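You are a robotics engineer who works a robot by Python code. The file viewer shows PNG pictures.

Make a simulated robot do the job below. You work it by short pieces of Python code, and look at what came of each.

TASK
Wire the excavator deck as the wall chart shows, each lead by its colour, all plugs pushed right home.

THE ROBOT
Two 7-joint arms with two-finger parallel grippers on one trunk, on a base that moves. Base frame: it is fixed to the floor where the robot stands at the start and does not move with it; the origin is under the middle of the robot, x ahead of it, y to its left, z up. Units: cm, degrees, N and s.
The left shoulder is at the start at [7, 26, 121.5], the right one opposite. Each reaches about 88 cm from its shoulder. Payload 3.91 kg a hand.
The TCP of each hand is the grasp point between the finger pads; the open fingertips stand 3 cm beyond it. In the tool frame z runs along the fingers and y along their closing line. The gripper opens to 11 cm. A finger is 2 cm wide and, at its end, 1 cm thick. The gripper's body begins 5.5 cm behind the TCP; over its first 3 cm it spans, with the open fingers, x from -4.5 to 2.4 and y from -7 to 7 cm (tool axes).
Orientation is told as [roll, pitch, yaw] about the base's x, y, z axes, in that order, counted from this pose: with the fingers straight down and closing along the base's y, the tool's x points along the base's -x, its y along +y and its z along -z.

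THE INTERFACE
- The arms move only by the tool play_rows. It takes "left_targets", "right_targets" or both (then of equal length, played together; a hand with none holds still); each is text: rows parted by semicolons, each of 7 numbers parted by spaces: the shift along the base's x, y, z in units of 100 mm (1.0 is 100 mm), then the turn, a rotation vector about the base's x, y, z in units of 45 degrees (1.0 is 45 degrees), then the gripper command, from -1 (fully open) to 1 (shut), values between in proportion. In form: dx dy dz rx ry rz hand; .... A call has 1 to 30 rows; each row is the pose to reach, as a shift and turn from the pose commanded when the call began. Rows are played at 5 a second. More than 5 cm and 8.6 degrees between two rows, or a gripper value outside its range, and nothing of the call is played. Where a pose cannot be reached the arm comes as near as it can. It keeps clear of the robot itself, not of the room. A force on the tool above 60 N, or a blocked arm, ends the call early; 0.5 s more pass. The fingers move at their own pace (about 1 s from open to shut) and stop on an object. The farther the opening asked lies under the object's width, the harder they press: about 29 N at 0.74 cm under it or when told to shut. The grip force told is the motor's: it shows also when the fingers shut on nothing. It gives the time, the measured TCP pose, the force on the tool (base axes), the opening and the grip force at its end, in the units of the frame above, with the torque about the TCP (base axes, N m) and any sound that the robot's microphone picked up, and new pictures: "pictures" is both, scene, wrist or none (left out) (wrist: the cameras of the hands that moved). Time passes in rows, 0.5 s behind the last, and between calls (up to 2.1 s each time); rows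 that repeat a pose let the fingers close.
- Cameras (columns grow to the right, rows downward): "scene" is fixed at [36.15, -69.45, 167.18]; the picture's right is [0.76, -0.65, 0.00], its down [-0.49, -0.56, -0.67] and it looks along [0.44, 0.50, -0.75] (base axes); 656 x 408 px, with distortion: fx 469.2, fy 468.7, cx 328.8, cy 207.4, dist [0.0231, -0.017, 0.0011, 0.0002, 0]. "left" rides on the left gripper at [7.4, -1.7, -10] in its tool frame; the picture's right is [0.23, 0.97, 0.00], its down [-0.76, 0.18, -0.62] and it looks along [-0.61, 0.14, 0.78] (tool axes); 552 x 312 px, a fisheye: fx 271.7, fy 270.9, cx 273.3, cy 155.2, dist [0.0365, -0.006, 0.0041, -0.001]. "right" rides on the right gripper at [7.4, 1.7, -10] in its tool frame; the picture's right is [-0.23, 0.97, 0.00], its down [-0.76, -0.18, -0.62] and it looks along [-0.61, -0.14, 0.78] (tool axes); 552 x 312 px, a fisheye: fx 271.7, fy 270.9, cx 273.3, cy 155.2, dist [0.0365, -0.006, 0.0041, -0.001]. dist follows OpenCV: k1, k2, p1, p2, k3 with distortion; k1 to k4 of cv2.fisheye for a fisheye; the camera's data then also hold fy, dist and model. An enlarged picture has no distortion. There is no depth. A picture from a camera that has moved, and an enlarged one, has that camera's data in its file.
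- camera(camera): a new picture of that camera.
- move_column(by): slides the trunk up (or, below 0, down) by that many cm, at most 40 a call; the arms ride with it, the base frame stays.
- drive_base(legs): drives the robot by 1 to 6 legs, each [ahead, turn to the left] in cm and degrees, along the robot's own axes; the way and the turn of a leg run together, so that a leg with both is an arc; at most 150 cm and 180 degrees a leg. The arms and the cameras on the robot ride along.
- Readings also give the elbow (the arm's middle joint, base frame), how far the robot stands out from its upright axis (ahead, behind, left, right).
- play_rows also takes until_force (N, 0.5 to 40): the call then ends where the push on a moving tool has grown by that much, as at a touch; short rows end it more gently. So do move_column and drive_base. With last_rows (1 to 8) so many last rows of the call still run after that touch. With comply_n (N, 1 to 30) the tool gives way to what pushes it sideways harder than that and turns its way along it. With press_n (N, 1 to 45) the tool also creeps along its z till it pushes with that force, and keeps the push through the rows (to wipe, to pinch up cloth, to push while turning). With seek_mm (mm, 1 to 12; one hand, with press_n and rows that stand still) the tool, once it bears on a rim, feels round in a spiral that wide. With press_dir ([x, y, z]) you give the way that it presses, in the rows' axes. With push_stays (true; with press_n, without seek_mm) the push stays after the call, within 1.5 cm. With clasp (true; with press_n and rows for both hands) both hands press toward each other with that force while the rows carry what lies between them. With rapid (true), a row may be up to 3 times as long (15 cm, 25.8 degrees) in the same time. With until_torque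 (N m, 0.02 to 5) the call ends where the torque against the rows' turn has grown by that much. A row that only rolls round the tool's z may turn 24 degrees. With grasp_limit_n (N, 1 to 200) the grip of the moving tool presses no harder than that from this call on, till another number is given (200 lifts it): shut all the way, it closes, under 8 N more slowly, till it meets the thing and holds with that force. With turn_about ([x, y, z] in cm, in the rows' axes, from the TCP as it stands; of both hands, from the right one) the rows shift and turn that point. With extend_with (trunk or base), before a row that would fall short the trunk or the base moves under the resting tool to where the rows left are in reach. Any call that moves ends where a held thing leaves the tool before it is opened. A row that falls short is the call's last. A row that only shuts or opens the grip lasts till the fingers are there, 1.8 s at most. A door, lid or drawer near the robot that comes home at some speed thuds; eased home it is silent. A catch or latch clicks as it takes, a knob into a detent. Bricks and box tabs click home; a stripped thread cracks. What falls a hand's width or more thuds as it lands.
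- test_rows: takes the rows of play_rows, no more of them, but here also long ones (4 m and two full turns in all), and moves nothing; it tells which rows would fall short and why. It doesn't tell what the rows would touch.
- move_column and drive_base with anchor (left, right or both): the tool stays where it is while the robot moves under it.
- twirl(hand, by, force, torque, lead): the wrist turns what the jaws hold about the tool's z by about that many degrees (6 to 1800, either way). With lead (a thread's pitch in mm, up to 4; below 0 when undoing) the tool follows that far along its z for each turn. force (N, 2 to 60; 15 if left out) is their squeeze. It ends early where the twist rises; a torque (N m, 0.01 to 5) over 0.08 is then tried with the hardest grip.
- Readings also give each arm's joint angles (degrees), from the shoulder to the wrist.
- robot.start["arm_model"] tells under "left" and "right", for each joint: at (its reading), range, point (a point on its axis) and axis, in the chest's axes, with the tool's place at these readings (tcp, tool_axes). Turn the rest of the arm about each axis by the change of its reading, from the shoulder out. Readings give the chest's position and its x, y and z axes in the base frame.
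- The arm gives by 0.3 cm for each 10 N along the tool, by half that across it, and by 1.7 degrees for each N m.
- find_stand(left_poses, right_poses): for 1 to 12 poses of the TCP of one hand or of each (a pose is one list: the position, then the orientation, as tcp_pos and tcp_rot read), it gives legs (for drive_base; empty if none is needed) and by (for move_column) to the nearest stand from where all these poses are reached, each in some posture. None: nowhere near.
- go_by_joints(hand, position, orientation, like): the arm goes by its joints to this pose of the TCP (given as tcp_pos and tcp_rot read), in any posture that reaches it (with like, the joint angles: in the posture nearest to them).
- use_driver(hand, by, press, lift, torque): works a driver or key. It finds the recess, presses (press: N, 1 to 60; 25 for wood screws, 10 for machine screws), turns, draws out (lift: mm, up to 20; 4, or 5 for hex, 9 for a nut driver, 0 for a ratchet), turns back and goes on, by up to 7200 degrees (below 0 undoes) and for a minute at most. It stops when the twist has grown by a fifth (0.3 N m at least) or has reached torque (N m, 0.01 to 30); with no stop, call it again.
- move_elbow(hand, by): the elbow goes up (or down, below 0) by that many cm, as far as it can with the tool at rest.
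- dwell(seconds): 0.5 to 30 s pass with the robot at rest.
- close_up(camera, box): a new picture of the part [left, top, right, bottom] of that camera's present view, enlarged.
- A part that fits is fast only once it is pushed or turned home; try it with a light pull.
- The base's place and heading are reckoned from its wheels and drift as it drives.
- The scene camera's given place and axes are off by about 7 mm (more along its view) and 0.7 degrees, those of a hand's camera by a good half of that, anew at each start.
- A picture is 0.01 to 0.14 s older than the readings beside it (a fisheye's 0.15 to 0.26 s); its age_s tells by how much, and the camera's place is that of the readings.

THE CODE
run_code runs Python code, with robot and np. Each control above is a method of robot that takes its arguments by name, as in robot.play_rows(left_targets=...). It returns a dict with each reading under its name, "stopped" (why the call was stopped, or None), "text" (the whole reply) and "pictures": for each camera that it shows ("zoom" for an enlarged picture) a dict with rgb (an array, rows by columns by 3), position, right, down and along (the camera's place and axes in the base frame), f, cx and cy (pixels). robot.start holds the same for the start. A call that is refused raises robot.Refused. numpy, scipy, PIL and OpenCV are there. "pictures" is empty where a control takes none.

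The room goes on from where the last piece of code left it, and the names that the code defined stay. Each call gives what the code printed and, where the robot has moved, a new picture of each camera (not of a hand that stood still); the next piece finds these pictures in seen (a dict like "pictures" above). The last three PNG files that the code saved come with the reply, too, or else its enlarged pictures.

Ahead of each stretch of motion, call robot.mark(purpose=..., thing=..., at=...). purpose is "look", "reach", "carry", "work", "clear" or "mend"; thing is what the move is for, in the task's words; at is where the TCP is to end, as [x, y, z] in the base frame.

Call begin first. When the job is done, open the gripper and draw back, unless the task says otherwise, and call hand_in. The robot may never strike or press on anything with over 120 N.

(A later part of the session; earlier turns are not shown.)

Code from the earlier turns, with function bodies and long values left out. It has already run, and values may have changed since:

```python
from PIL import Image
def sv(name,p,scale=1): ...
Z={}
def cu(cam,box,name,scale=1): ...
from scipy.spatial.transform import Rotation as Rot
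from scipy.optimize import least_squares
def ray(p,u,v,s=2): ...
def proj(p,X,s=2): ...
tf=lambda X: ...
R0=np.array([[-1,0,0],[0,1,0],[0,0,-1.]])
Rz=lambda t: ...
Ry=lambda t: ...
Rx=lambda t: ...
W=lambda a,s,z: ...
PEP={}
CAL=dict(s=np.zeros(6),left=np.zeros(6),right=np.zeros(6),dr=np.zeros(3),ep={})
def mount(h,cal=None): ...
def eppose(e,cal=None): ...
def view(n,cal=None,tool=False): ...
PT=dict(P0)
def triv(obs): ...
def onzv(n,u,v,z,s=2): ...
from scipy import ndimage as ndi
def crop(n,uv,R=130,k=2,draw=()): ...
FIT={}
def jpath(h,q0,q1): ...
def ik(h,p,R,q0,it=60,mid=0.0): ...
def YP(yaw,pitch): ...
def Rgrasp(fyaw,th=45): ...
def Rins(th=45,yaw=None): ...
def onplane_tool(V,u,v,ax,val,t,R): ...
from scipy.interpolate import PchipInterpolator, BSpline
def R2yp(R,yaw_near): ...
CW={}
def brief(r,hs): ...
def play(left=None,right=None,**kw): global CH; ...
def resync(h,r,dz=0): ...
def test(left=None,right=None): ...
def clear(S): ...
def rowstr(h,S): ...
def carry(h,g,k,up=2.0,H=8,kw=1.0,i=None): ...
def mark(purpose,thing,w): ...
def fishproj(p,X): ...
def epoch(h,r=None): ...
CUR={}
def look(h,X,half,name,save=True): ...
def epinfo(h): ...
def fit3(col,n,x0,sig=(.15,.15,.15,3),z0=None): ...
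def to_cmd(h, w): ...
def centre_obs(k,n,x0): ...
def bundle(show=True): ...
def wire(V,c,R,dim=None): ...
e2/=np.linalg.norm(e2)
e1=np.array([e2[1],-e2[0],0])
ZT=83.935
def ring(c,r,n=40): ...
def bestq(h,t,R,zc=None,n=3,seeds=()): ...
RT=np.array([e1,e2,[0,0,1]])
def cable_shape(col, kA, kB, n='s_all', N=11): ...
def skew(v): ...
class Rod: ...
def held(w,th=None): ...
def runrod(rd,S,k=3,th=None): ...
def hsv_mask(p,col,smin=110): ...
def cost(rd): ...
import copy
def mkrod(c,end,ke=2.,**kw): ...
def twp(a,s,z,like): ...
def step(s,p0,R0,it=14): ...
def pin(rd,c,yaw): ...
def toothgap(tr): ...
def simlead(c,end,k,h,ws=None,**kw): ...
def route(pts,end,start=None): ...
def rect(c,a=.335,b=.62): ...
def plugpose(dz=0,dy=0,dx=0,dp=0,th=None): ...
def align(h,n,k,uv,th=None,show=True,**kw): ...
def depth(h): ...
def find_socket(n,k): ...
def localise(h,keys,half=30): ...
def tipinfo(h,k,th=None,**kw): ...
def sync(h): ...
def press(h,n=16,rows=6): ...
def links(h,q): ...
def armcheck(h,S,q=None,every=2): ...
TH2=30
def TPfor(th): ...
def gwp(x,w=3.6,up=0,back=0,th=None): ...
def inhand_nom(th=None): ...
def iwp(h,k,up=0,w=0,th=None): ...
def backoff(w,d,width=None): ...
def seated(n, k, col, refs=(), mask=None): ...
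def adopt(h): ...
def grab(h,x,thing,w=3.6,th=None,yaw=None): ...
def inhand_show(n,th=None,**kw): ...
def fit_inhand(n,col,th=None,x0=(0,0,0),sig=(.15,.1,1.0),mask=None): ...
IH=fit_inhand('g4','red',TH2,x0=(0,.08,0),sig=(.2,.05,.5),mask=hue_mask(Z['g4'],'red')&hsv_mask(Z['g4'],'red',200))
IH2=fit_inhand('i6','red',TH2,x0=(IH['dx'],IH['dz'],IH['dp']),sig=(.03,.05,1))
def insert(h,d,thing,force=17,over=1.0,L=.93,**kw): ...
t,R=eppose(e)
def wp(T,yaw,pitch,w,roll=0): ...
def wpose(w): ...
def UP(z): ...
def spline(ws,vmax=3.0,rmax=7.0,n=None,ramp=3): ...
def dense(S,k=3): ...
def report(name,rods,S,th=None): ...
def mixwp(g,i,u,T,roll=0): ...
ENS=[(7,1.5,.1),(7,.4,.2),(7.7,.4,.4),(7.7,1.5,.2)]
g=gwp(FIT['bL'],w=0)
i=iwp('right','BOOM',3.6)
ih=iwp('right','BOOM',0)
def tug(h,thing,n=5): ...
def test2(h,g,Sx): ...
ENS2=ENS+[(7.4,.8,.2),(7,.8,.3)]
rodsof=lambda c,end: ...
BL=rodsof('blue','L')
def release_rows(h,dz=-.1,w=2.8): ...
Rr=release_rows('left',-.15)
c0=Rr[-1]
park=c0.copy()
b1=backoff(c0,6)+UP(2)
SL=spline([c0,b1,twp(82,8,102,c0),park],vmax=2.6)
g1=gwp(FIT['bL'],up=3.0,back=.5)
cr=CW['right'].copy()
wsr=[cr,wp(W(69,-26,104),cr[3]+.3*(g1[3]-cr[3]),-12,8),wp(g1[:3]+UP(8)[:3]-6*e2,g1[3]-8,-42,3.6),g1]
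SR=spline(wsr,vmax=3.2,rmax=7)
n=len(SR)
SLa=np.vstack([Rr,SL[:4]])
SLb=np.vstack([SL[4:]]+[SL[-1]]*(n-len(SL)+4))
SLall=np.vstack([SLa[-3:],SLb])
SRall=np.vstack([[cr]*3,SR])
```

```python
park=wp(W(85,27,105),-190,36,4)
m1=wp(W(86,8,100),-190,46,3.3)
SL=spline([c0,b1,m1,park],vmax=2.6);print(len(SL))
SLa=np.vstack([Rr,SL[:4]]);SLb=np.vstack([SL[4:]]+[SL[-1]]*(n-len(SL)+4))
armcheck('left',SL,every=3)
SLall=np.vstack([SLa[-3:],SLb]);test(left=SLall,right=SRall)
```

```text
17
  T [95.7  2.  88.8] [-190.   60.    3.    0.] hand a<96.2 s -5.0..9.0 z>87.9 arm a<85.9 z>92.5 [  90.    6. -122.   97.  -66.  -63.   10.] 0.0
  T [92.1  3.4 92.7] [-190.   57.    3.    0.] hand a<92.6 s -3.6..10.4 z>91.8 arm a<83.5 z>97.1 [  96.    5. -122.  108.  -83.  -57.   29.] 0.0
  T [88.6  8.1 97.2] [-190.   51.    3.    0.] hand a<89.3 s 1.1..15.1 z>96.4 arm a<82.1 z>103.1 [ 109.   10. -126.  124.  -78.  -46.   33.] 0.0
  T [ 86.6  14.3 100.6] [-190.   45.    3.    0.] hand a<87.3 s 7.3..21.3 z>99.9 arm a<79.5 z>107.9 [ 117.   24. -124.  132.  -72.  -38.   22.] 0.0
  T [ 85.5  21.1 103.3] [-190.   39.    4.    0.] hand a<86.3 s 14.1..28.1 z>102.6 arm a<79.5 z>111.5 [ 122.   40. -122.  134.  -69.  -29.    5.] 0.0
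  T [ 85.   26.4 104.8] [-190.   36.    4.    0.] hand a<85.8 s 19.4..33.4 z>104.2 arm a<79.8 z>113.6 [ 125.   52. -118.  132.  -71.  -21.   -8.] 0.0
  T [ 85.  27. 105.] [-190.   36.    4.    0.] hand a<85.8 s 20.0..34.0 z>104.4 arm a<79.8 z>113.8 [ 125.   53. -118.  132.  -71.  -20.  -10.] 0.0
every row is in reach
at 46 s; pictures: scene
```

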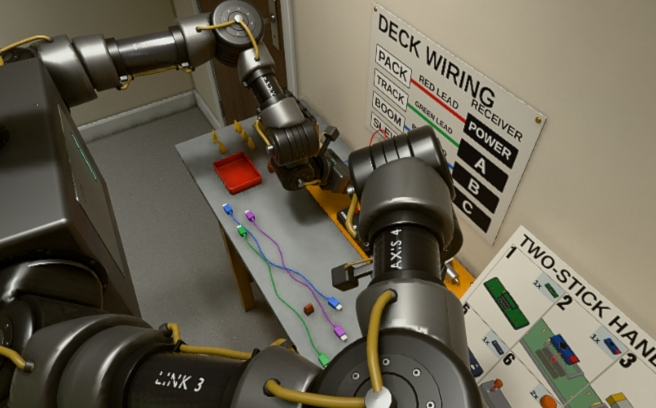

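```python
mark('clear',"the red lead's plug in PACK",SLa[-1]);r=play(left=SLa)
mark('reach',"the blue lead's left plug",gwp(FIT['bL']));r=play(left=SLb,right=SR)
e=epoch('left');e=epoch('right');epinfo('right');look('right',np.r_[FIT['bL'][:2],85.3],45,'g5')
x,uv=fit3('blue','g5',FIT['bL'],sig=(.15,.15,.15,3));print(x,x-np.r_[FIT['bL'][:3],ZT])
Image.fromarray(crop('g5',uv.mean(0),R=300,k=1,draw=[(uv,(255,255,0))])).save('ov.png')
cu('scene',[300,110,480,300],'s5',2)
```

```text
t 48.1 stopped: None chest [28.14, -8.2, 121.49]
left T [ 91.16 -12.4   92.76] Ttab [91.93  3.65 92.76] err [-0.1   0.24  0.08] rot err [ 0.06  0.   -0.2 ] F [0.7, 0.4, -0.1] M [0.03, -0.01, -0.02] w 2.88 0.0 q [  98.    4. -125.  109.  -80.  -57.   30.] elb [ 76.  20. 125.]
  > left joints allow a turn about the tool's z of: [210.0, -140.0]
t 52.9 stopped: None chest [28.09, -8.08, 121.16]
left T [ 88.27  11.98 104.68] Ttab [ 84.85  27.15 104.68] err [-0.13  0.18 -0.32] rot err [-0.24  0.04  0.02] F [0.2, -0.8, 0.7] M [-0.04, -0.02, 0.02] w 4.0 0.0 q [ 129.   52. -124.  132.  -67.  -20.  -10.] elb [ 61.  49. 136.]
right T [65.57  0.19 87.99] Ttab [64.54 11.59 87.99] err [-0.08  0.11  0.18] rot err [ 0.09 -0.08 -0.07] F [0.0, 0.3, 0.0] M [0.0, 0.0, -0.01] w 3.61 0.0 q [  78.    5. -103.  110.  -32.  -15.   81.] elb [ 70. -33. 112.]
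  > left joints allow a turn about the tool's z of: [160.0, -180.0]
  > right joints allow a turn about the tool's z of: [100.0, -270.0]
read-cmd [-0.08  0.11  0.18] [ 0.09 -0.08 -0.07]  pic-cmd [-0.11 -0.04  0.04] [ 0.12 -0.13 -0.2 ]
[65.55  0.57 85.52 83.91] [-0.14  0.04 -0.08 -0.02]
s5 1016.2 195.7 211.1 (412, 656, 3)
at 53 s; pictures: scene, right, left, g5.png, ov.png, s5.png
```

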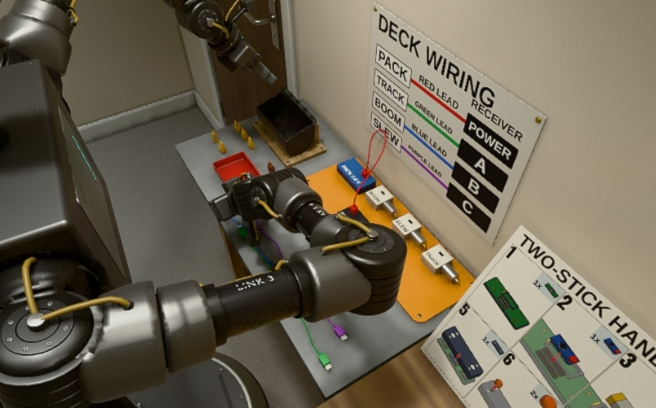

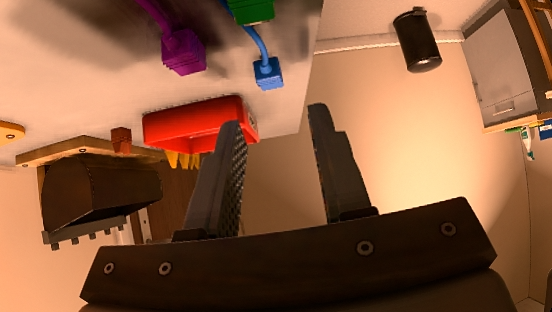

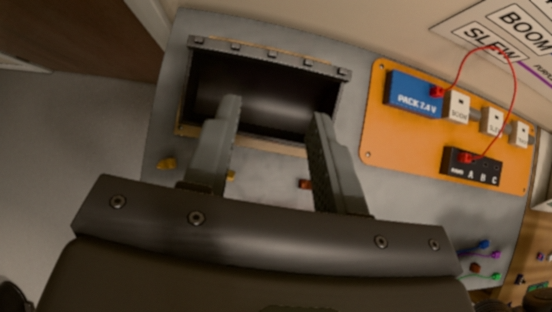

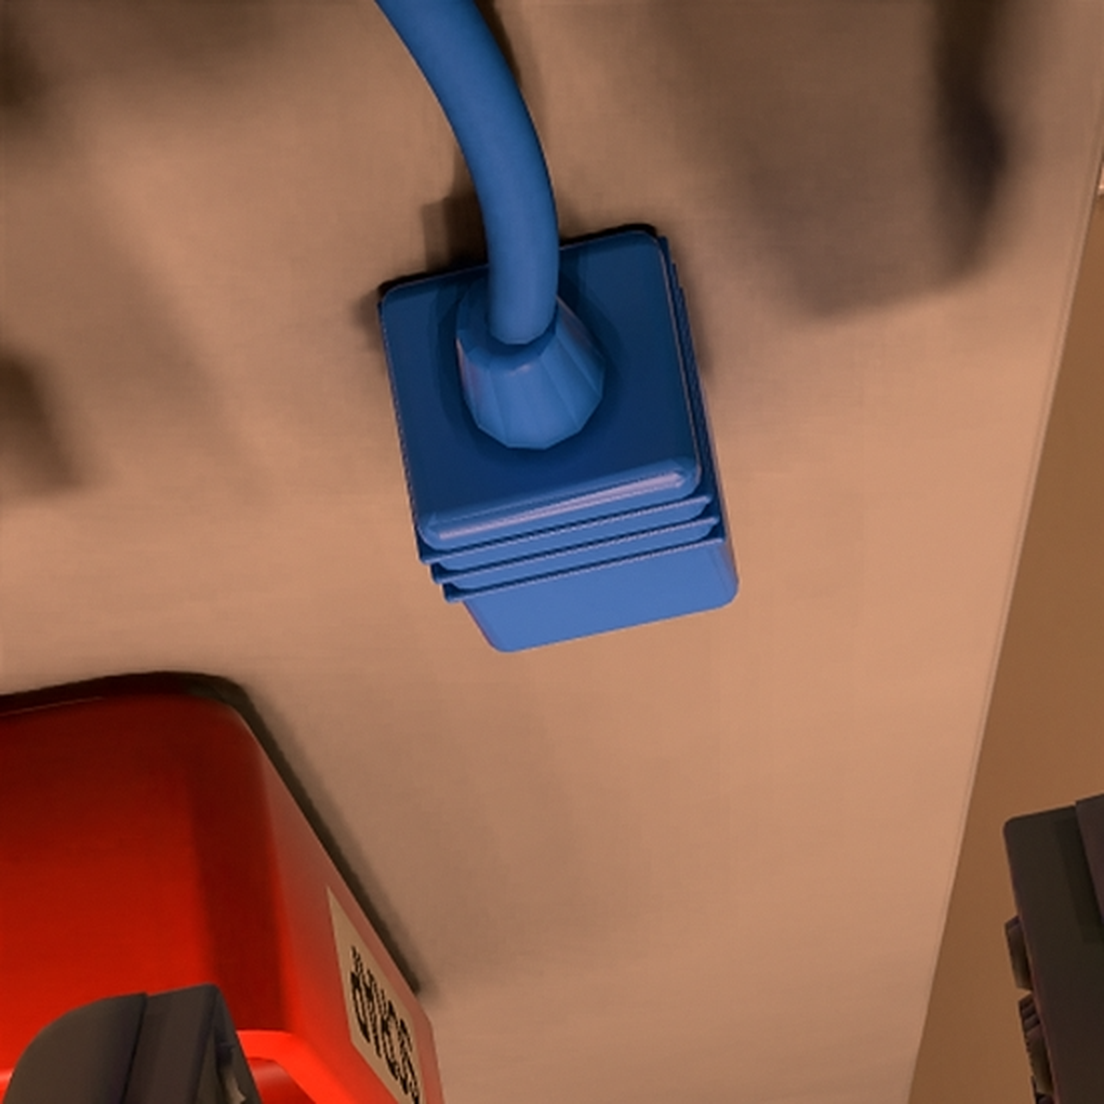

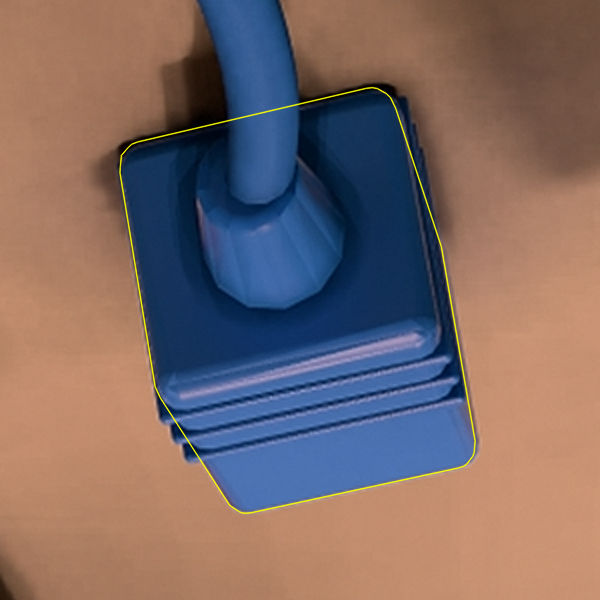

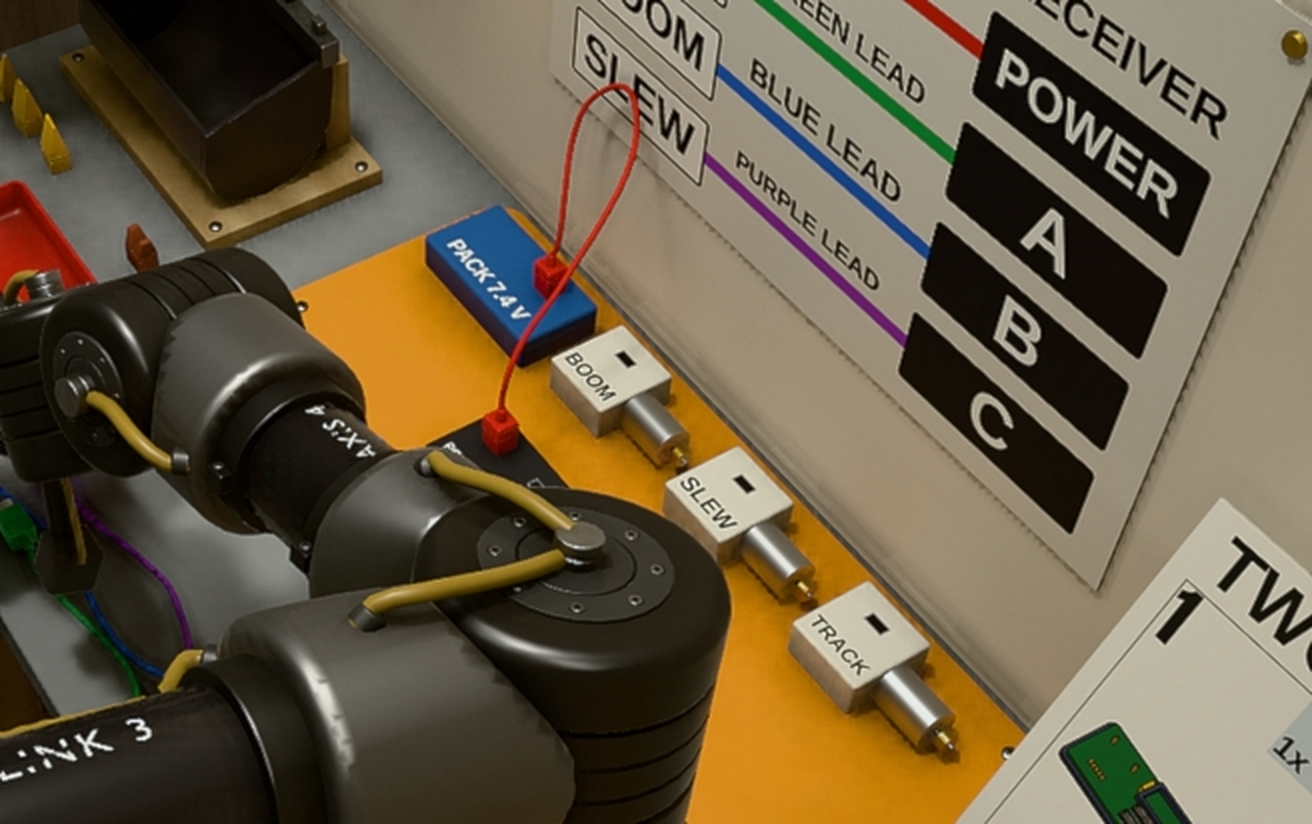

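```python
localise('left',['BOOM','SLEW','TRACK','A','B','C'],20)
q=robot.close_up(camera='left',box=[410,30,552,190])['pictures']['zoom'];Z['l5']=q;PEP['l5']=CUR['left'][0];sv('l5.png',q,2)
def fit_curve(views,col,A,B,init,L=33.4,N=22,smin=130,exA=None):
    DT={n:ndi.distance_transform_edt(~hsv_mask(Z[n],col,smin)) for n in views};V={n:view(n) for n in views}
    init=np.array(init,float);c=np.r_[0,np.cumsum(np.linalg.norm(np.diff(init,axis=0),axis=1))];u=np.linspace(0,c[-1],N+1)
    X0=np.array([PchipInterpolator(c,init[:,j])(u) for j in range(3)]).T
    def res(x):
        X=np.vstack([A,x.reshape(-1,3),B]);r=[(np.linalg.norm(np.diff(X,axis=0),axis=1)-L/N)*3,(np.diff(X,3,axis=0)*1.5).ravel()]
        for n in views:
            uv=proj(V[n],X@RT);d=ndi.map_coordinates(DT[n],uv.T[::-1],order=1,mode='nearest')*np.linalg.norm(X@RT-V[n]['position'],axis=1)/V[n]['f']/2;r.append(d*3)
        return np.concatenate(r)
    s=least_squares(res,X0[1:-1].ravel(),loss='soft_l1');return np.vstack([A,s.x.reshape(-1,3),B]),s.cost
top=lambda k:tf(PT[k])+[0,0,1.96]
RL,c_=fit_curve(['s5','l5'],'red',top('POWER'),top('PACK'),[top('POWER'),[90,-7,94],[96,-7,100],[98,-3,102],[98,1,97],top('PACK')]);print(c_);print(RL.round(1))
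x[3]=83.93
r=grab('right',x,"the blue lead's left plug")
e=epoch('right');t,R=eppose(e);look('right',t+3*R[:,2],40,'g6')
IH=fit_inhand('g6','blue',sig=(.1,.1,.5));inhand_show('g6',**IH)
```

```text
localised by ['BOOM', 'SLEW', 'TRACK', 'A', 'B', 'C'] shift [ 0.17 -0.19 -0.13  0.06  0.15  0.03] res(cm) [ 0.01 -0.   -0.02 -0.    0.    0.    0.   -0.01  0.01  0.01 -0.   -0.01]
48.03610042082336
[[ 87.5  -5.9  88.9]
 [ 87.4  -6.4  90.3]
 [ 87.5  -6.1  90.9]
 [ 87.9  -5.2  90.6]
 [ 88.8  -3.9  89.8]
 [ 90.6  -2.3  89.1]
 [ 93.3  -0.5  88.6]
 [ 95.2   0.9  88.7]
 [ 96.    1.6  89.6]
 [ 96.4   2.1  91. ]
 [ 96.8   2.6  92.4]
 [ 97.7   3.   93.5]
 [ 99.    2.9  94.4]
 [100.3   2.3  95.4]
 [100.9   2.   96.6]
 [100.7   2.5  97.7]
 [ 99.9   3.6  97.6]
 [ 98.9   4.1  96.5]
 [ 98.1   3.8  95.1]
 [ 97.3   3.2  93.6]
 [ 96.7   2.5  92.2]
 [ 96.3   2.   90.6]
 [ 96.    2.   88.9]]
Traceback (most recent call last):
  File "code64", line 17, in <module>
    r=grab('right',x,"the blue lead's left plug")
  File "code55", line 28, in grab
    S=spline([CW[h],g+[0,0,1.2,0,0,0],g],vmax=1.0,ramp=2);c=g.copy();c[5]=0
                    ~^~~~~~~~~~~~~~~~
ValueError: operands could not be broadcast together with shapes (7,) (6,)
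at 53 s; pictures: l5.png
```

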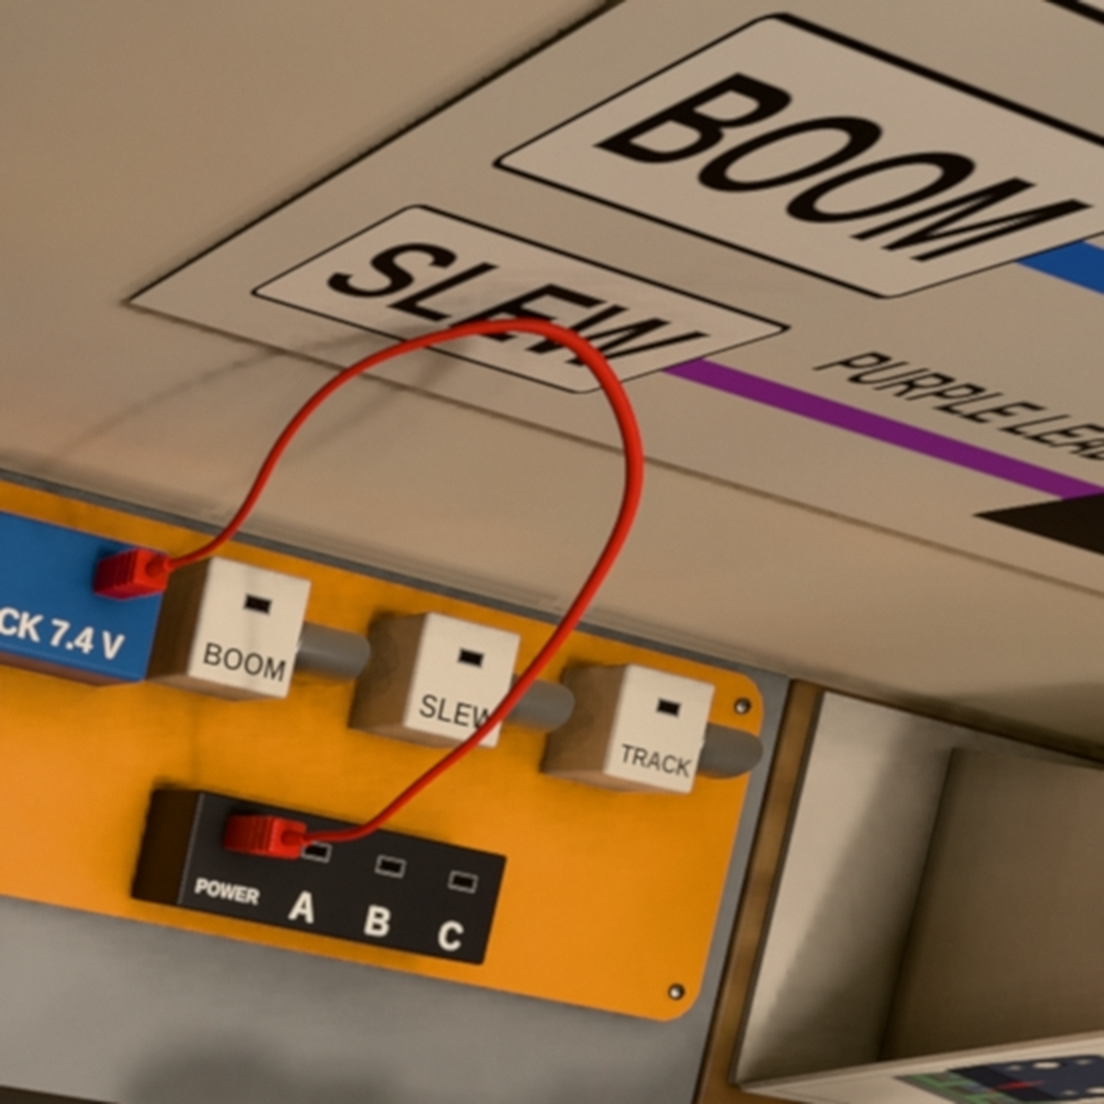

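```python
def match_curves(n1,p1,n2,p2,M=120):
    def rs(p):
        p=np.array(p,float);c=np.r_[0,np.cumsum(np.linalg.norm(np.diff(p,axis=0),axis=1))];return PchipInterpolator(c,p)(np.linspace(0,c[-1],M))
    a,b=rs(p1),rs(p2);V1,V2=view(n1),view(n2)
    D1=np.array([ray(V1,*q)[1] for q in a]);D2=np.array([ray(V2,*q)[1] for q in b]);o=V2['position']-V1['position']
    N=np.cross(D1[:,None],D2[None]);C=np.abs(N@o)/np.linalg.norm(N,axis=-1)
    T=np.full((M+1,M+1),1e9);T[0,0]=0
    for i in range(M):
        for j in range(M):T[i+1,j+1]=C[i,j]**2+min(T[i,j],T[i,j+1]+.01,T[i+1,j]+.01)
    i=j=M;P=[]
    while i>0 and j>0:
        P.append(tf(triv([(n1,*a[i-1]),(n2,*b[j-1])])[0]));k=np.argmin([T[i-1,j-1],T[i-1,j],T[i,j-1]]);i,j=(i-1,j-1) if k==0 else (i-1,j) if k==1 else (i,j-1)
    return np.array(P[::-1])
RL=match_curves('s5',[(502,405),(512,365),(540,315),(575,268),(610,210),(635,150),(634,100),(615,87),(585,110),(568,165),(562,220),(553,255)],'l5',[(305,838),(365,828),(440,770),(520,690),(590,590),(632,490),(620,400),(570,340),(510,325),(420,342),(330,390),(270,465),(225,540),(170,565)])
print(RL[::9].round(1))
def grab(h,x,thing,w=3.6,th=None,yaw=None,dz=0):
    adopt(h);x=x.copy();x[2]=x[2]+360*round((CW[h][3]-x[2])/360)
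    g=gwp(x,w=w,th=th);g[2]+=x[3]-ZT+dz
    if yaw is not None:g[3]=yaw
    mark('reach',thing,g)
    S=spline([CW[h],g+UP(1.2),g],vmax=1.0,ramp=2);c=g.copy();c[5]=0
    return play(**{h:np.vstack([S,c,c])})
r=grab('right',x,"the blue lead's left plug")
e=epoch('right');t,R=eppose(e);look('right',t+3*R[:,2],40,'g6')
IH=fit_inhand('g6','blue',sig=(.1,.1,.5));inhand_show('g6',**IH)
```

```text
[[ 87.6  -5.8  89.7]
 [ 88.3  -5.6  92.2]
 [ 89.6  -5.2  93.7]
 [ 91.2  -5.   95.1]
 [ 92.9  -4.6  96.3]
 [ 94.5  -4.1  97.4]
 [ 96.1  -3.3  98.5]
 [ 97.8  -1.9  99.2]
 [ 99.3   0.2  99.8]
 [100.    2.1  99.3]
 [ 99.9   3.4  98.3]
 [ 99.3   4.1  96.9]
 [ 98.4   3.9  95.2]
 [ 97.3   2.9  93.5]
 [ 96.5   2.   91.7]]
t 55.3 stopped: None chest [28.13, -8.18, 121.36]
right T [65.49  0.63 84.88] Ttab [64.39 12.01 84.88] err [-0.06  0.01  0.08] rot err [ 0.09 -0.08  0.01] F [0.6, 0.4, 0.2] M [-0.02, -0.01, 0.01] w 1.31 29.2 q [  74.    4. -106.  106.  -29.  -15.   76.] elb [ 70. -32. 110.]
  > left_mean force: [0.3, 0.15, -0.02]
  > right_mean force: [-0.05, 0.34, -0.05]
  > right joints allow a turn about the tool's z of: [110.0, -260.0]
in hand dx,dz,dp [-0.04 -0.24  0.08]
at 55 s; pictures: scene, right, g6.png, ih.png
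```

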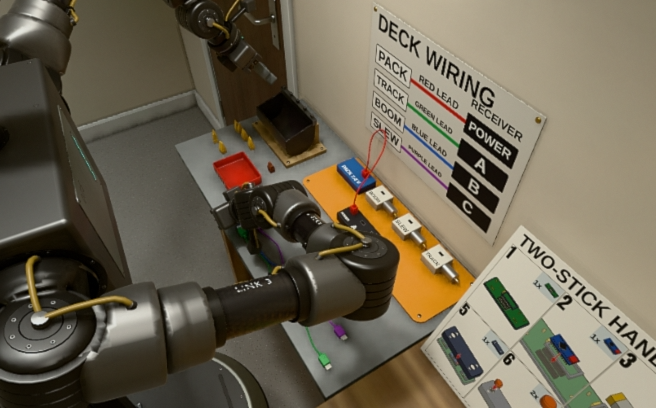

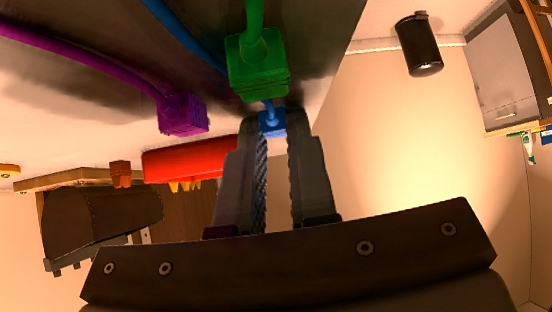

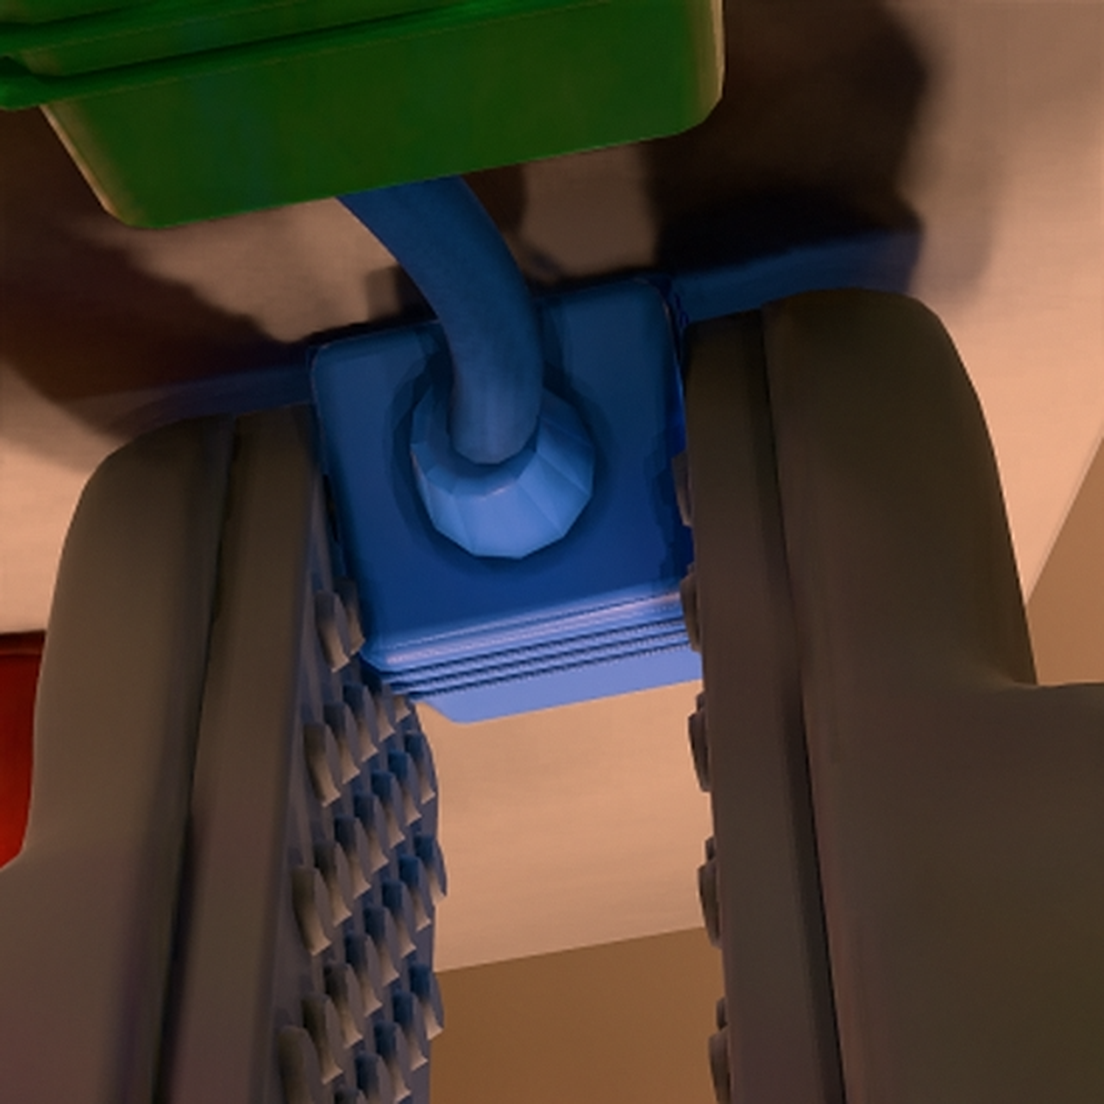

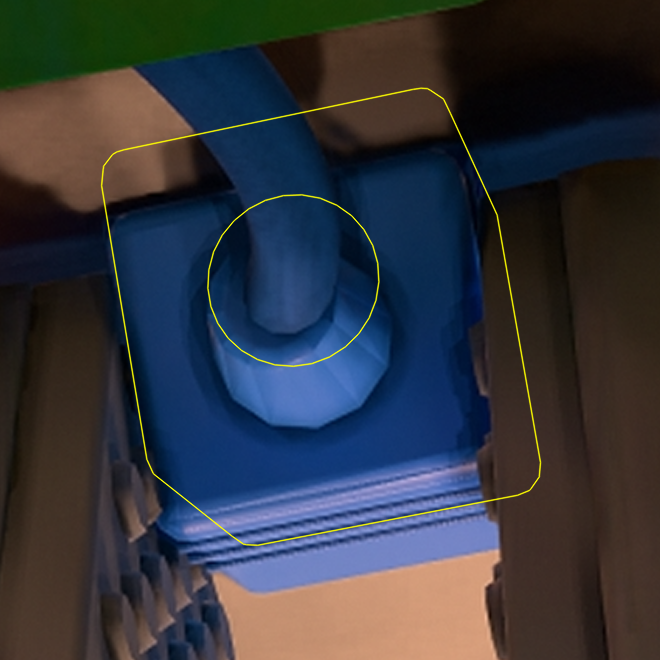

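```python
IH=fit_inhand('g6','blue',sig=(.1,.1,.5),mask=hsv_mask(Z['g6'],'blue',50)&(np.arange(1104)[:,None]>560));inhand_show('g6',**IH)
adopt('right');g=CW['right'].copy();i=iwp('right','BOOM',3.4);ih=iwp('right','BOOM',0)
CAND={}
for nm,(pts,ro) in{'h':([(.2,(68,6,97)),(.55,(80,-8,104)),(.95,(92,-13,97)),(1,(96.3,-10,92.5))],-15),'i':([(.2,(68,5,94)),(.55,(78,-8,98)),(.95,(91,-13,95)),(1,(96.3,-10,92.5))],-15),'j':([(.2,(67,6,100)),(.55,(79,-8,110)),(.95,(92,-13,100)),(1,(96.3,-10,92.5))],-10)}.items():
    ws=[g,g+UP(5)]+[mixwp(g,i,u,T,ro*4*u*(1-u)) for u,T in pts]+[i];Sx=spline(ws,vmax=2.6,rmax=6.8);print(nm,len(Sx));CAND[nm]=Sx
    _=report(nm,BL,np.vstack([g,Sx,spline([i,ih],vmax=1)]));test(right=Sx[:30])
```

```text
in hand dx,dz,dp [-0.01 -0.04  0.01]
h 26
   h free [ 73.5 -23.7  84.6] yaw 207 roll 1 tooth gap [16.1, 2.9] min a 64.6 min s -26.3
   h free [ 73.5 -23.5  84.6] yaw 207 roll 1 tooth gap [16.1, 3.1] min a 64.6 min s -26.6
   h free [ 72.2 -22.   84.6] yaw 217 roll 91 tooth gap [16.1, 1.7] min a 64.6 min s -25.5
   h free [ 72.7 -22.7  84.6] yaw 208 roll 1 tooth gap [16.1, 2.7] min a 64.6 min s -24.7
   h free [ 72.8 -22.8  84.6] yaw 208 roll 1 tooth gap [16.1, 2.7] min a 64.6 min s -25.5
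   h free [ 72.1 -21.7  84.6] yaw 202 roll 1 tooth gap [16.1, 1.4] min a 64.6 min s -24.2
every row is in reach
i 25
   i free [ 76.5 -26.6  84.6] yaw 213 roll 1 tooth gap [16.1, 2.0] min a 64.6 min s -31.7
   i free [ 76.4 -26.2  84.6] yaw 210 roll 1 tooth gap [16.1, 2.3] min a 64.6 min s -32.0
   i free [ 73.  -23.1  84.6] yaw 215 roll 90 tooth gap [16.1, 2.3] min a 64.6 min s -28.2
   i free [ 72.9 -23.   84.6] yaw 210 roll 1 tooth gap [16.1, 2.1] min a 64.6 min s -26.5
   i free [ 74.2 -25.   84.6] yaw 223 roll 1 tooth gap [16.1, 1.8] min a 64.6 min s -29.2
   i free [ 71.9 -22.   84.6] yaw 207 roll 1 tooth gap [16.1, 1.6] min a 64.6 min s -24.7
every row is in reach
j 28
   j free [ 75.5 -22.3  84.6] yaw 184 roll 1 tooth gap [16.1, 3.1] min a 64.6 min s -23.8
   j free [ 75.5 -22.2  84.6] yaw 184 roll 1 tooth gap [16.1, 2.8] min a 64.6 min s -23.9
   j free [ 76.3 -21.6  84.6] yaw 185 roll 1 tooth gap [16.1, 2.9] min a 64.6 min s -24.2
   j free [ 73.6 -22.4  84.6] yaw 199 roll 1 tooth gap [16.1, 3.1] min a 64.6 min s -23.9
   j free [ 73.9 -22.4  84.6] yaw 193 roll 1 tooth gap [16.1, 3.0] min a 64.6 min s -23.9
   j free [ 75.5 -21.8  84.6] yaw 182 roll 1 tooth gap [16.1, 3.1] min a 64.6 min s -23.7
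every row is in reach
at 55 s; pictures: scene, ih.png
```

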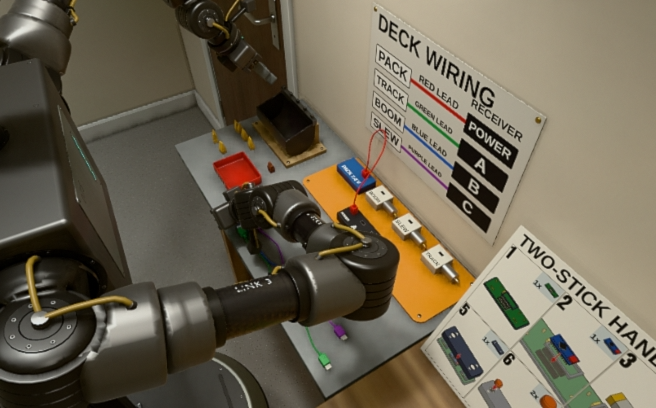

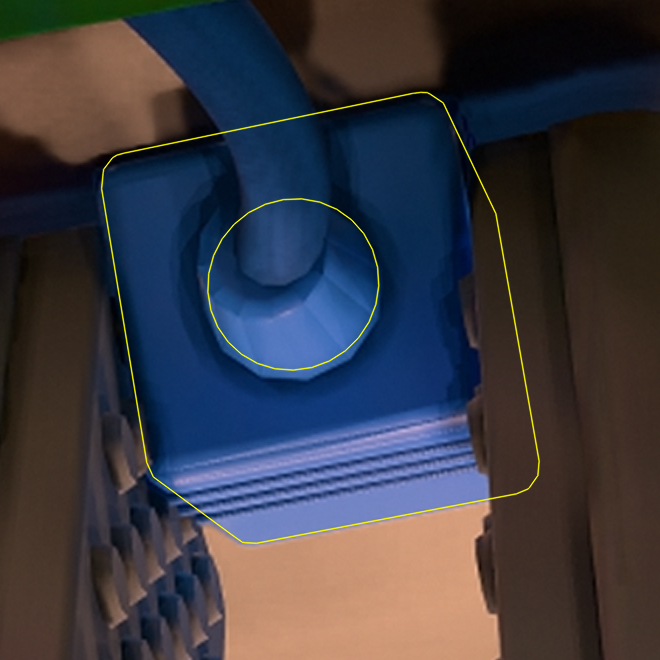

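```python
Sx=CAND['j'];armcheck('right',Sx,every=3)
mark('carry',"the blue lead's plug to BOOM",i);r=play(right=Sx)
e=epoch('right');localise('right',['PACK','SLEW','TRACK','B','C']);t,R=eppose(e);look('right',t+3*R[:,2]-[0,0,1.5],55,'i8')
d=tipinfo('right','BOOM',**IH);align('right','i8','BOOM',proj(view('i8'),PT['BOOM']),**IH)
```

```text
T [64.4 12.  85.5] [ 86. -47.   0.  -0.] hand a<72.4 s -5.8..12.9 z>84.8 arm a<77.6 z>92.3 [  74.    4. -104.  107.  -31.  -15.   77.] 0.0
  T [65.1 10.6 91. ] [ 89. -43.   0.  -1.] hand a<73.4 s -6.9..11.7 z>90.2 arm a<78.8 z>98.5 [ 81.   4. -98. 111. -41. -11.  84.] 0.0
  T [67.2  6.8 97.2] [ 99. -33.   0.  -4.] hand a<75.9 s -9.7..8.3 z>96.5 arm a<79.2 z>106.5 [ 95.   4. -95. 111. -51.   2.  86.] 0.0
  T [ 70.7   2.  102.3] [111. -20.   0.  -7.] hand a<79.5 s -12.6..4.1 z>101.6 arm a<77.8 z>113.1 [107.   4. -95. 107. -59.  15.  75.] 0.0
  T [ 75.6  -3.4 105.9] [124.  -6.   0.  -8.] hand a<84.5 s -15.3..1.5 z>105.4 arm a<80.5 z>117.6 [ 117.    3. -101.  101.  -64.   23.   54.] 0.0
  T [ 81.   -7.8 106.5] [137.   8.   0.  -8.] hand a<88.3 s -16.5..-0.9 z>106.0 arm a<82.4 z>118.1 [ 123.    2. -109.   98.  -66.   19.   34.] 0.0
  T [ 86.7 -10.6 103.7] [151.  23.   0.  -5.] hand a<90.6 s -17.6..-2.7 z>103.1 arm a<84.5 z>114.3 [ 121.    0. -117.   98.  -63.    4.   19.] 0.0
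  T [ 92.2 -11.4  98.3] [164.  36.   0.  -2.] hand a<93.2 s -18.3..-3.8 z>97.6 arm a<86.9 z>107.1 [ 112.    0. -120.   96.  -60.  -18.    5.] 0.0
  T [95.9 -8.  92.7] [170.  42.   0.  -0.] hand a<96.6 s -15.0..-1.0 z>92.0 arm a<89.2 z>100.4 [ 100.   -3. -118.   85.  -57.  -30.   -7.] 0.0
  T [96.3 -4.5 91.3] [170.  43.   0.   0.] hand a<97.0 s -11.5..2.5 z>90.6 arm a<89.6 z>98.9 [  94.   -6. -112.   77.  -60.  -33.  -12.] 0.0
t 61.4 stopped: None chest [28.13, -8.15, 121.37]
right T [ 93.98 -21.09  91.15] Ttab [96.22 -4.42 91.15] err [-0.07  0.11 -0.14] rot err [0.23 0.06 0.32] F [0.4, 0.4, -0.2] M [0.0, 0.01, -0.01] w 1.31 28.9 q [  99.   -9. -122.   79.  -54.  -28.   -6.] elb [ 71. -24. 125.]
  > right joints allow a turn about the tool's z of: [360.0, -180.0]
  not seen PACK 0.0
  not seen SLEW 0.74
  not seen B 0.0
  not seen C 0.0
localised by ['TRACK'] shift [ 0.03  0.08 -0.09  0.02 -0.    0.  ] res(cm) [-0.  0.]
tip - socket [-0.01  0.09  2.25]  body front above the rim 3.18 axis [-0.  0. -1.]
socket vs map [0. 0. 0.] tip - socket [-0.01  0.09  2.25] axis [-0.  0. -1.] wide [ 0.01 -1.   -0.  ]
at 62 s; pictures: scene, right, i8.png, ov.png
```

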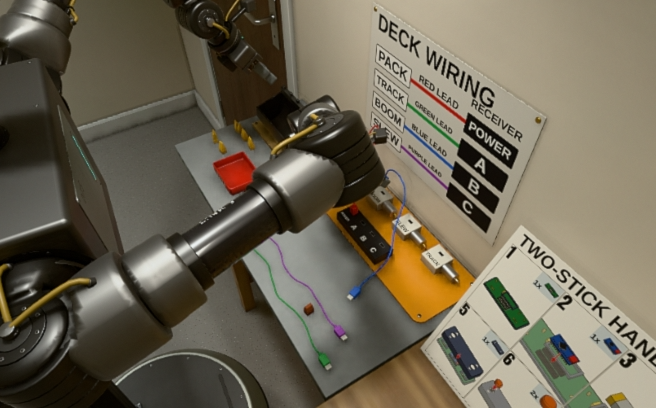

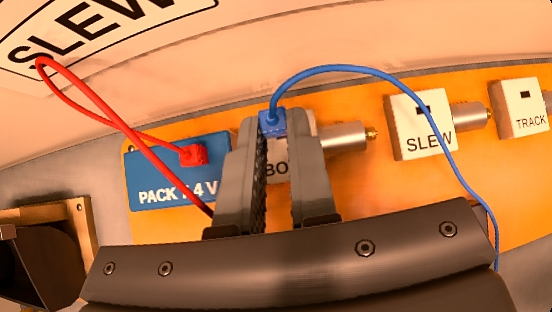

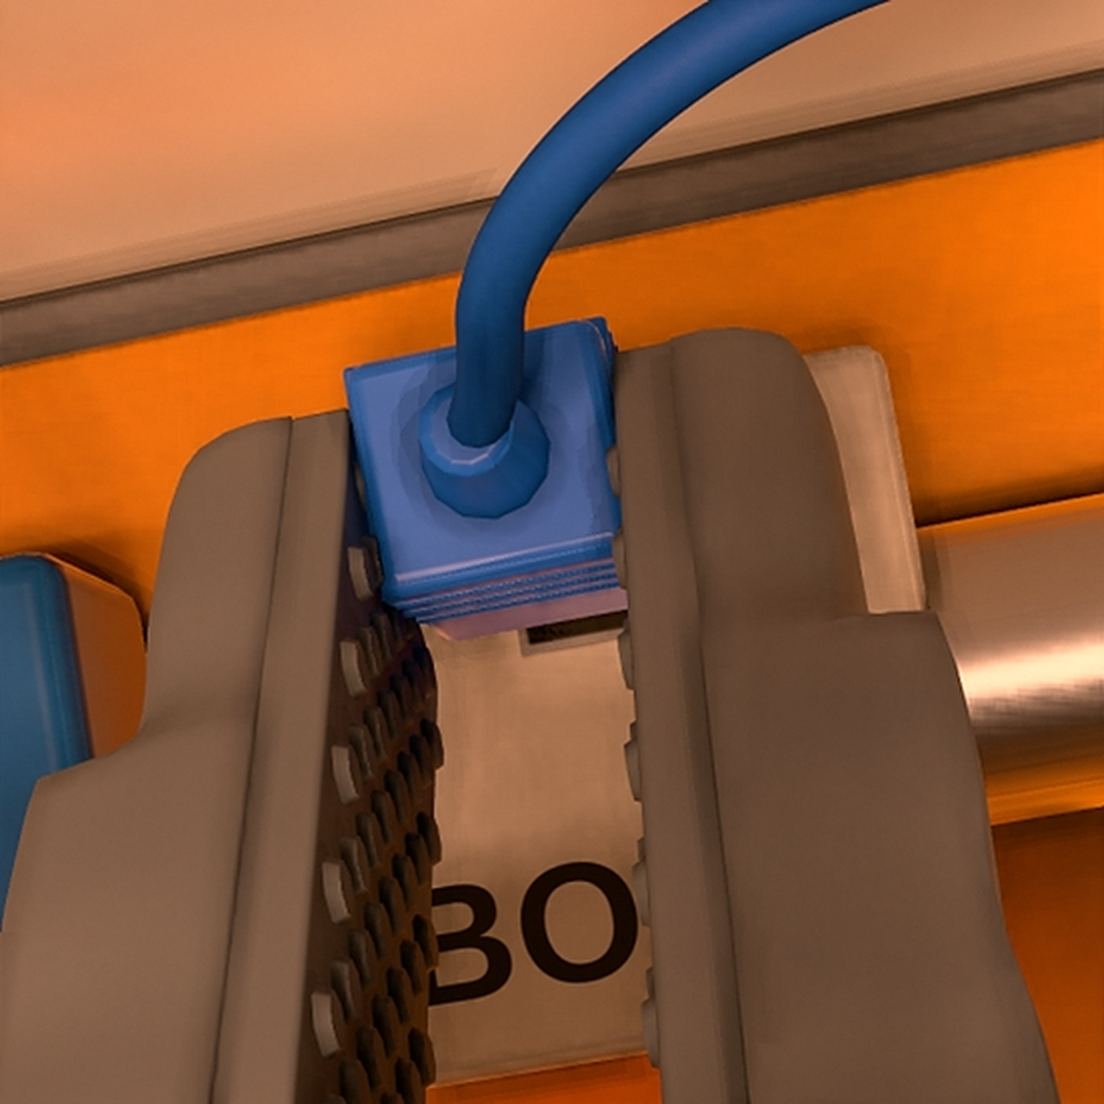

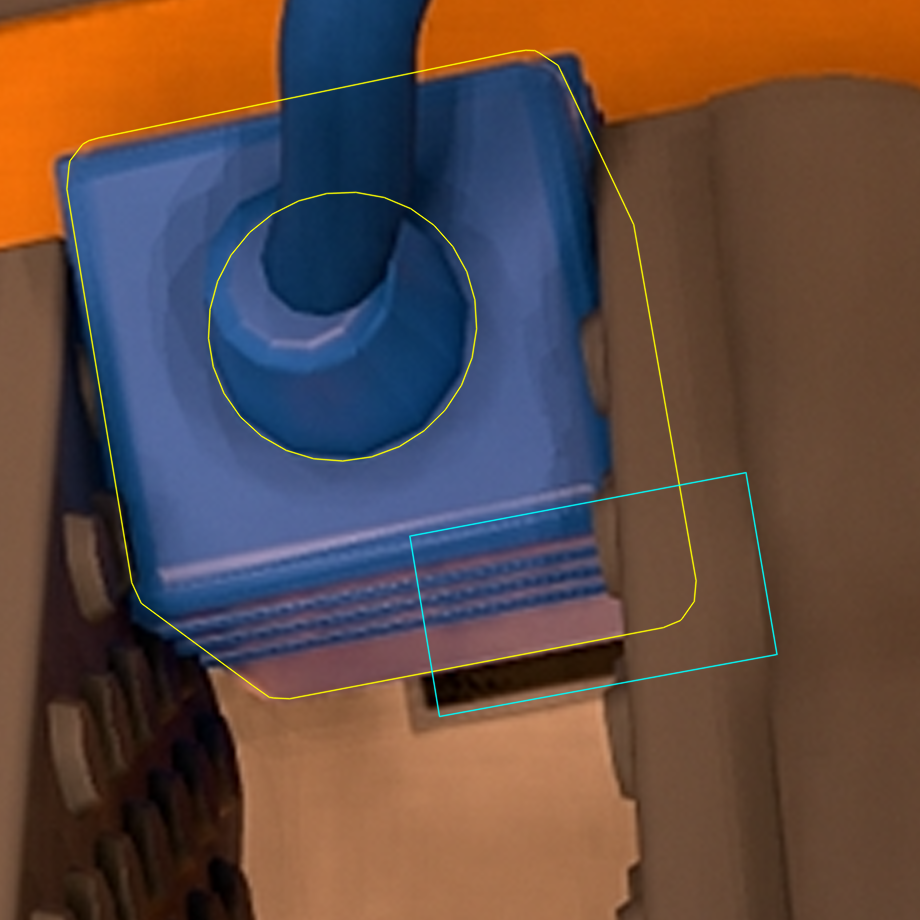

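```python
def localise(h,keys,half=30,extra=(),minsc=.8):
    e,p=CUR[h];obs=[]
    for k in keys:
        t,R=eppose(e);mt,mR=mount(h);Rc=R@mR;u,v=fishproj(dict(p,position=t+R@mt,right=Rc[:,0],down=Rc[:,1],along=Rc[:,2]),PT[k])
        if not(3<u<549 and 3<v<309):continue
        n=f'{e}_{k}';look(h,PT[k],half,n,False);uv,sc=find_socket(n,k)
        if sc>minsc:obs.append((k,n,uv,PT[k]))
        else:print('  not seen',k,round(float(sc),2))
    obs+=[('x',n,np.array(uv,float),X) for n,uv,X in extra]
    if not obs:return
    def res(x):
        CAL['ep'][e]=x;return np.r_[np.concatenate([(proj(view(n),X)-uv)*np.linalg.norm(view(n)['position']-X)/Z[n]['f']/2/.02 for k,n,uv,X in obs]),x/[.2,.2,.2,.2,.2,.2]]
    s=least_squares(res,np.zeros(6));CAL['ep'][e]=s.x;print('localised by',[o[0] for o in obs],'shift',s.x,'res(cm)',(s.fun[:-6]*.02).round(2));return obs
corner=lambda k,sa,ss:PT[k]+sa*.335*e1+ss*.62*e2
_=localise('right',['SLEW','TRACK'],extra=[('i8',(524,656),corner('BOOM',-1,1))],minsc=.7)
d=tipinfo('right','BOOM',**IH);align('right','i8','BOOM',proj(view('i8'),PT['BOOM']),**IH)
for n_,pts in(('r2_b',[(212,101),(224,176),(265,82),(276,156)]),):
    P=np.array([onzv(n_,u,v,PT['pR'][2]) for u,v in pts]);print('blade width',np.linalg.norm(P[0]-P[1]),'length',np.linalg.norm(P[0]-P[2]),'tip from centre',np.linalg.norm((P[:2].mean(0)-PT['cpR'])[:2]),'half thickness',PT['pR'][2]-PT['cpR'][2])
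```

```text
localised by ['SLEW', 'TRACK', 'x'] shift [ 0.06 -0.01 -0.15  0.06 -0.01 -0.08] res(cm) [ 0.    0.01 -0.   -0.   -0.   -0.01]
tip - socket [0.03 0.01 2.18]  body front above the rim 3.11 axis [-0.  0. -1.]
socket vs map [0. 0. 0.] tip - socket [0.03 0.01 2.18] axis [-0.  0. -1.] wide [ 0. -1. -0.]
blade width 1.0401811559675036 length 0.7918085319962199 tip from centre 1.8487513545178165 half thickness 0.18820270214078505
at 62 s; pictures: ov.png
```

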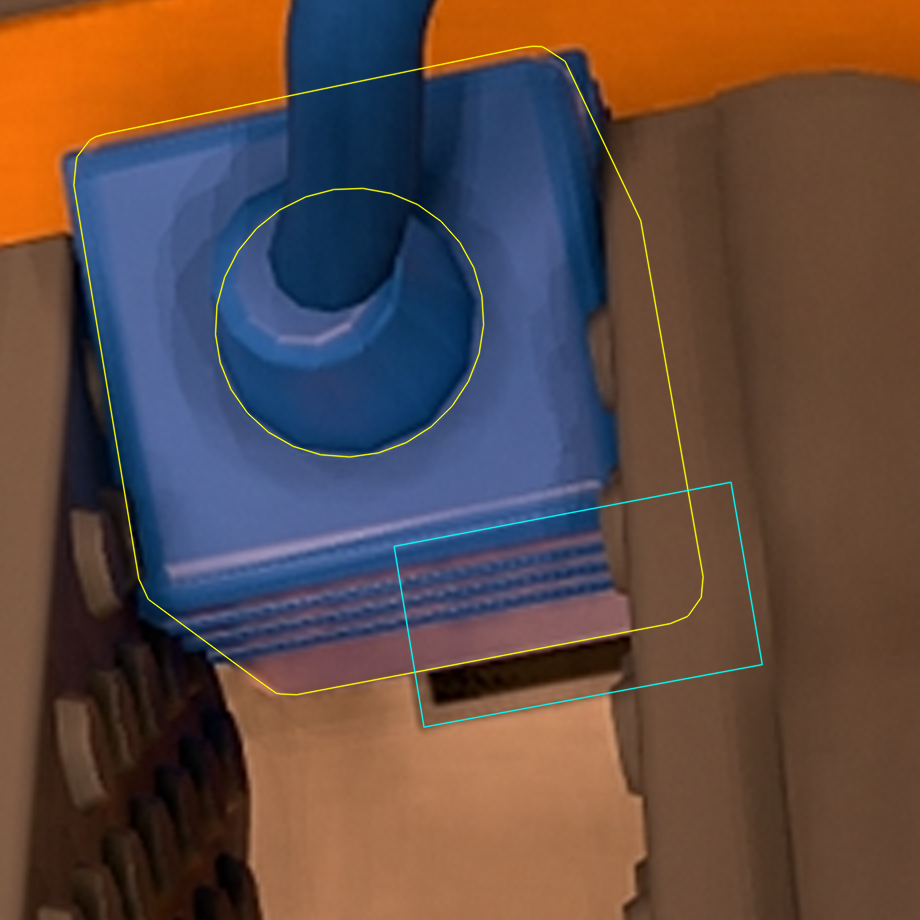

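```python
r=insert('right',d+[-.01,.02,0],"the blue lead's plug into BOOM")
e=epoch('right');_=localise('right',['SLEW','TRACK'],minsc=.7);tipinfo('right','BOOM',**IH);t,R=eppose(e);look('right',t+3*R[:,2]-[0,0,.5],45,'i9')
```

```text
t 65.5 stopped: None chest [27.92, -8.05, 120.93]
right T [ 94.04 -21.13  88.06] Ttab [96.28 -4.45 88.06] err [0.02 0.09 1.16] rot err [-0.1  -1.   -0.02] F [0.7, -0.8, 16.0] M [-0.06, -0.36, 0.02] w 1.31 28.6 q [  94.   -8. -120.   76.  -54.  -32.  -10.] elb [ 72. -24. 122.]
  > right joints allow a turn about the tool's z of: [350.0, -180.0]
  > heard: snap
from home (a,s,z): [ 0.09 -0.    0.02]
localised by ['SLEW', 'TRACK'] shift [ 0.    0.03 -0.15  0.06 -0.    0.06] res(cm) [ 0.  0. -0. -0.]
tip - socket [ 0.03  0.04 -0.96]  body front above the rim -0.03 axis [ 0.02  0.   -1.  ]
at 66 s; pictures: scene, right, i9.png
```

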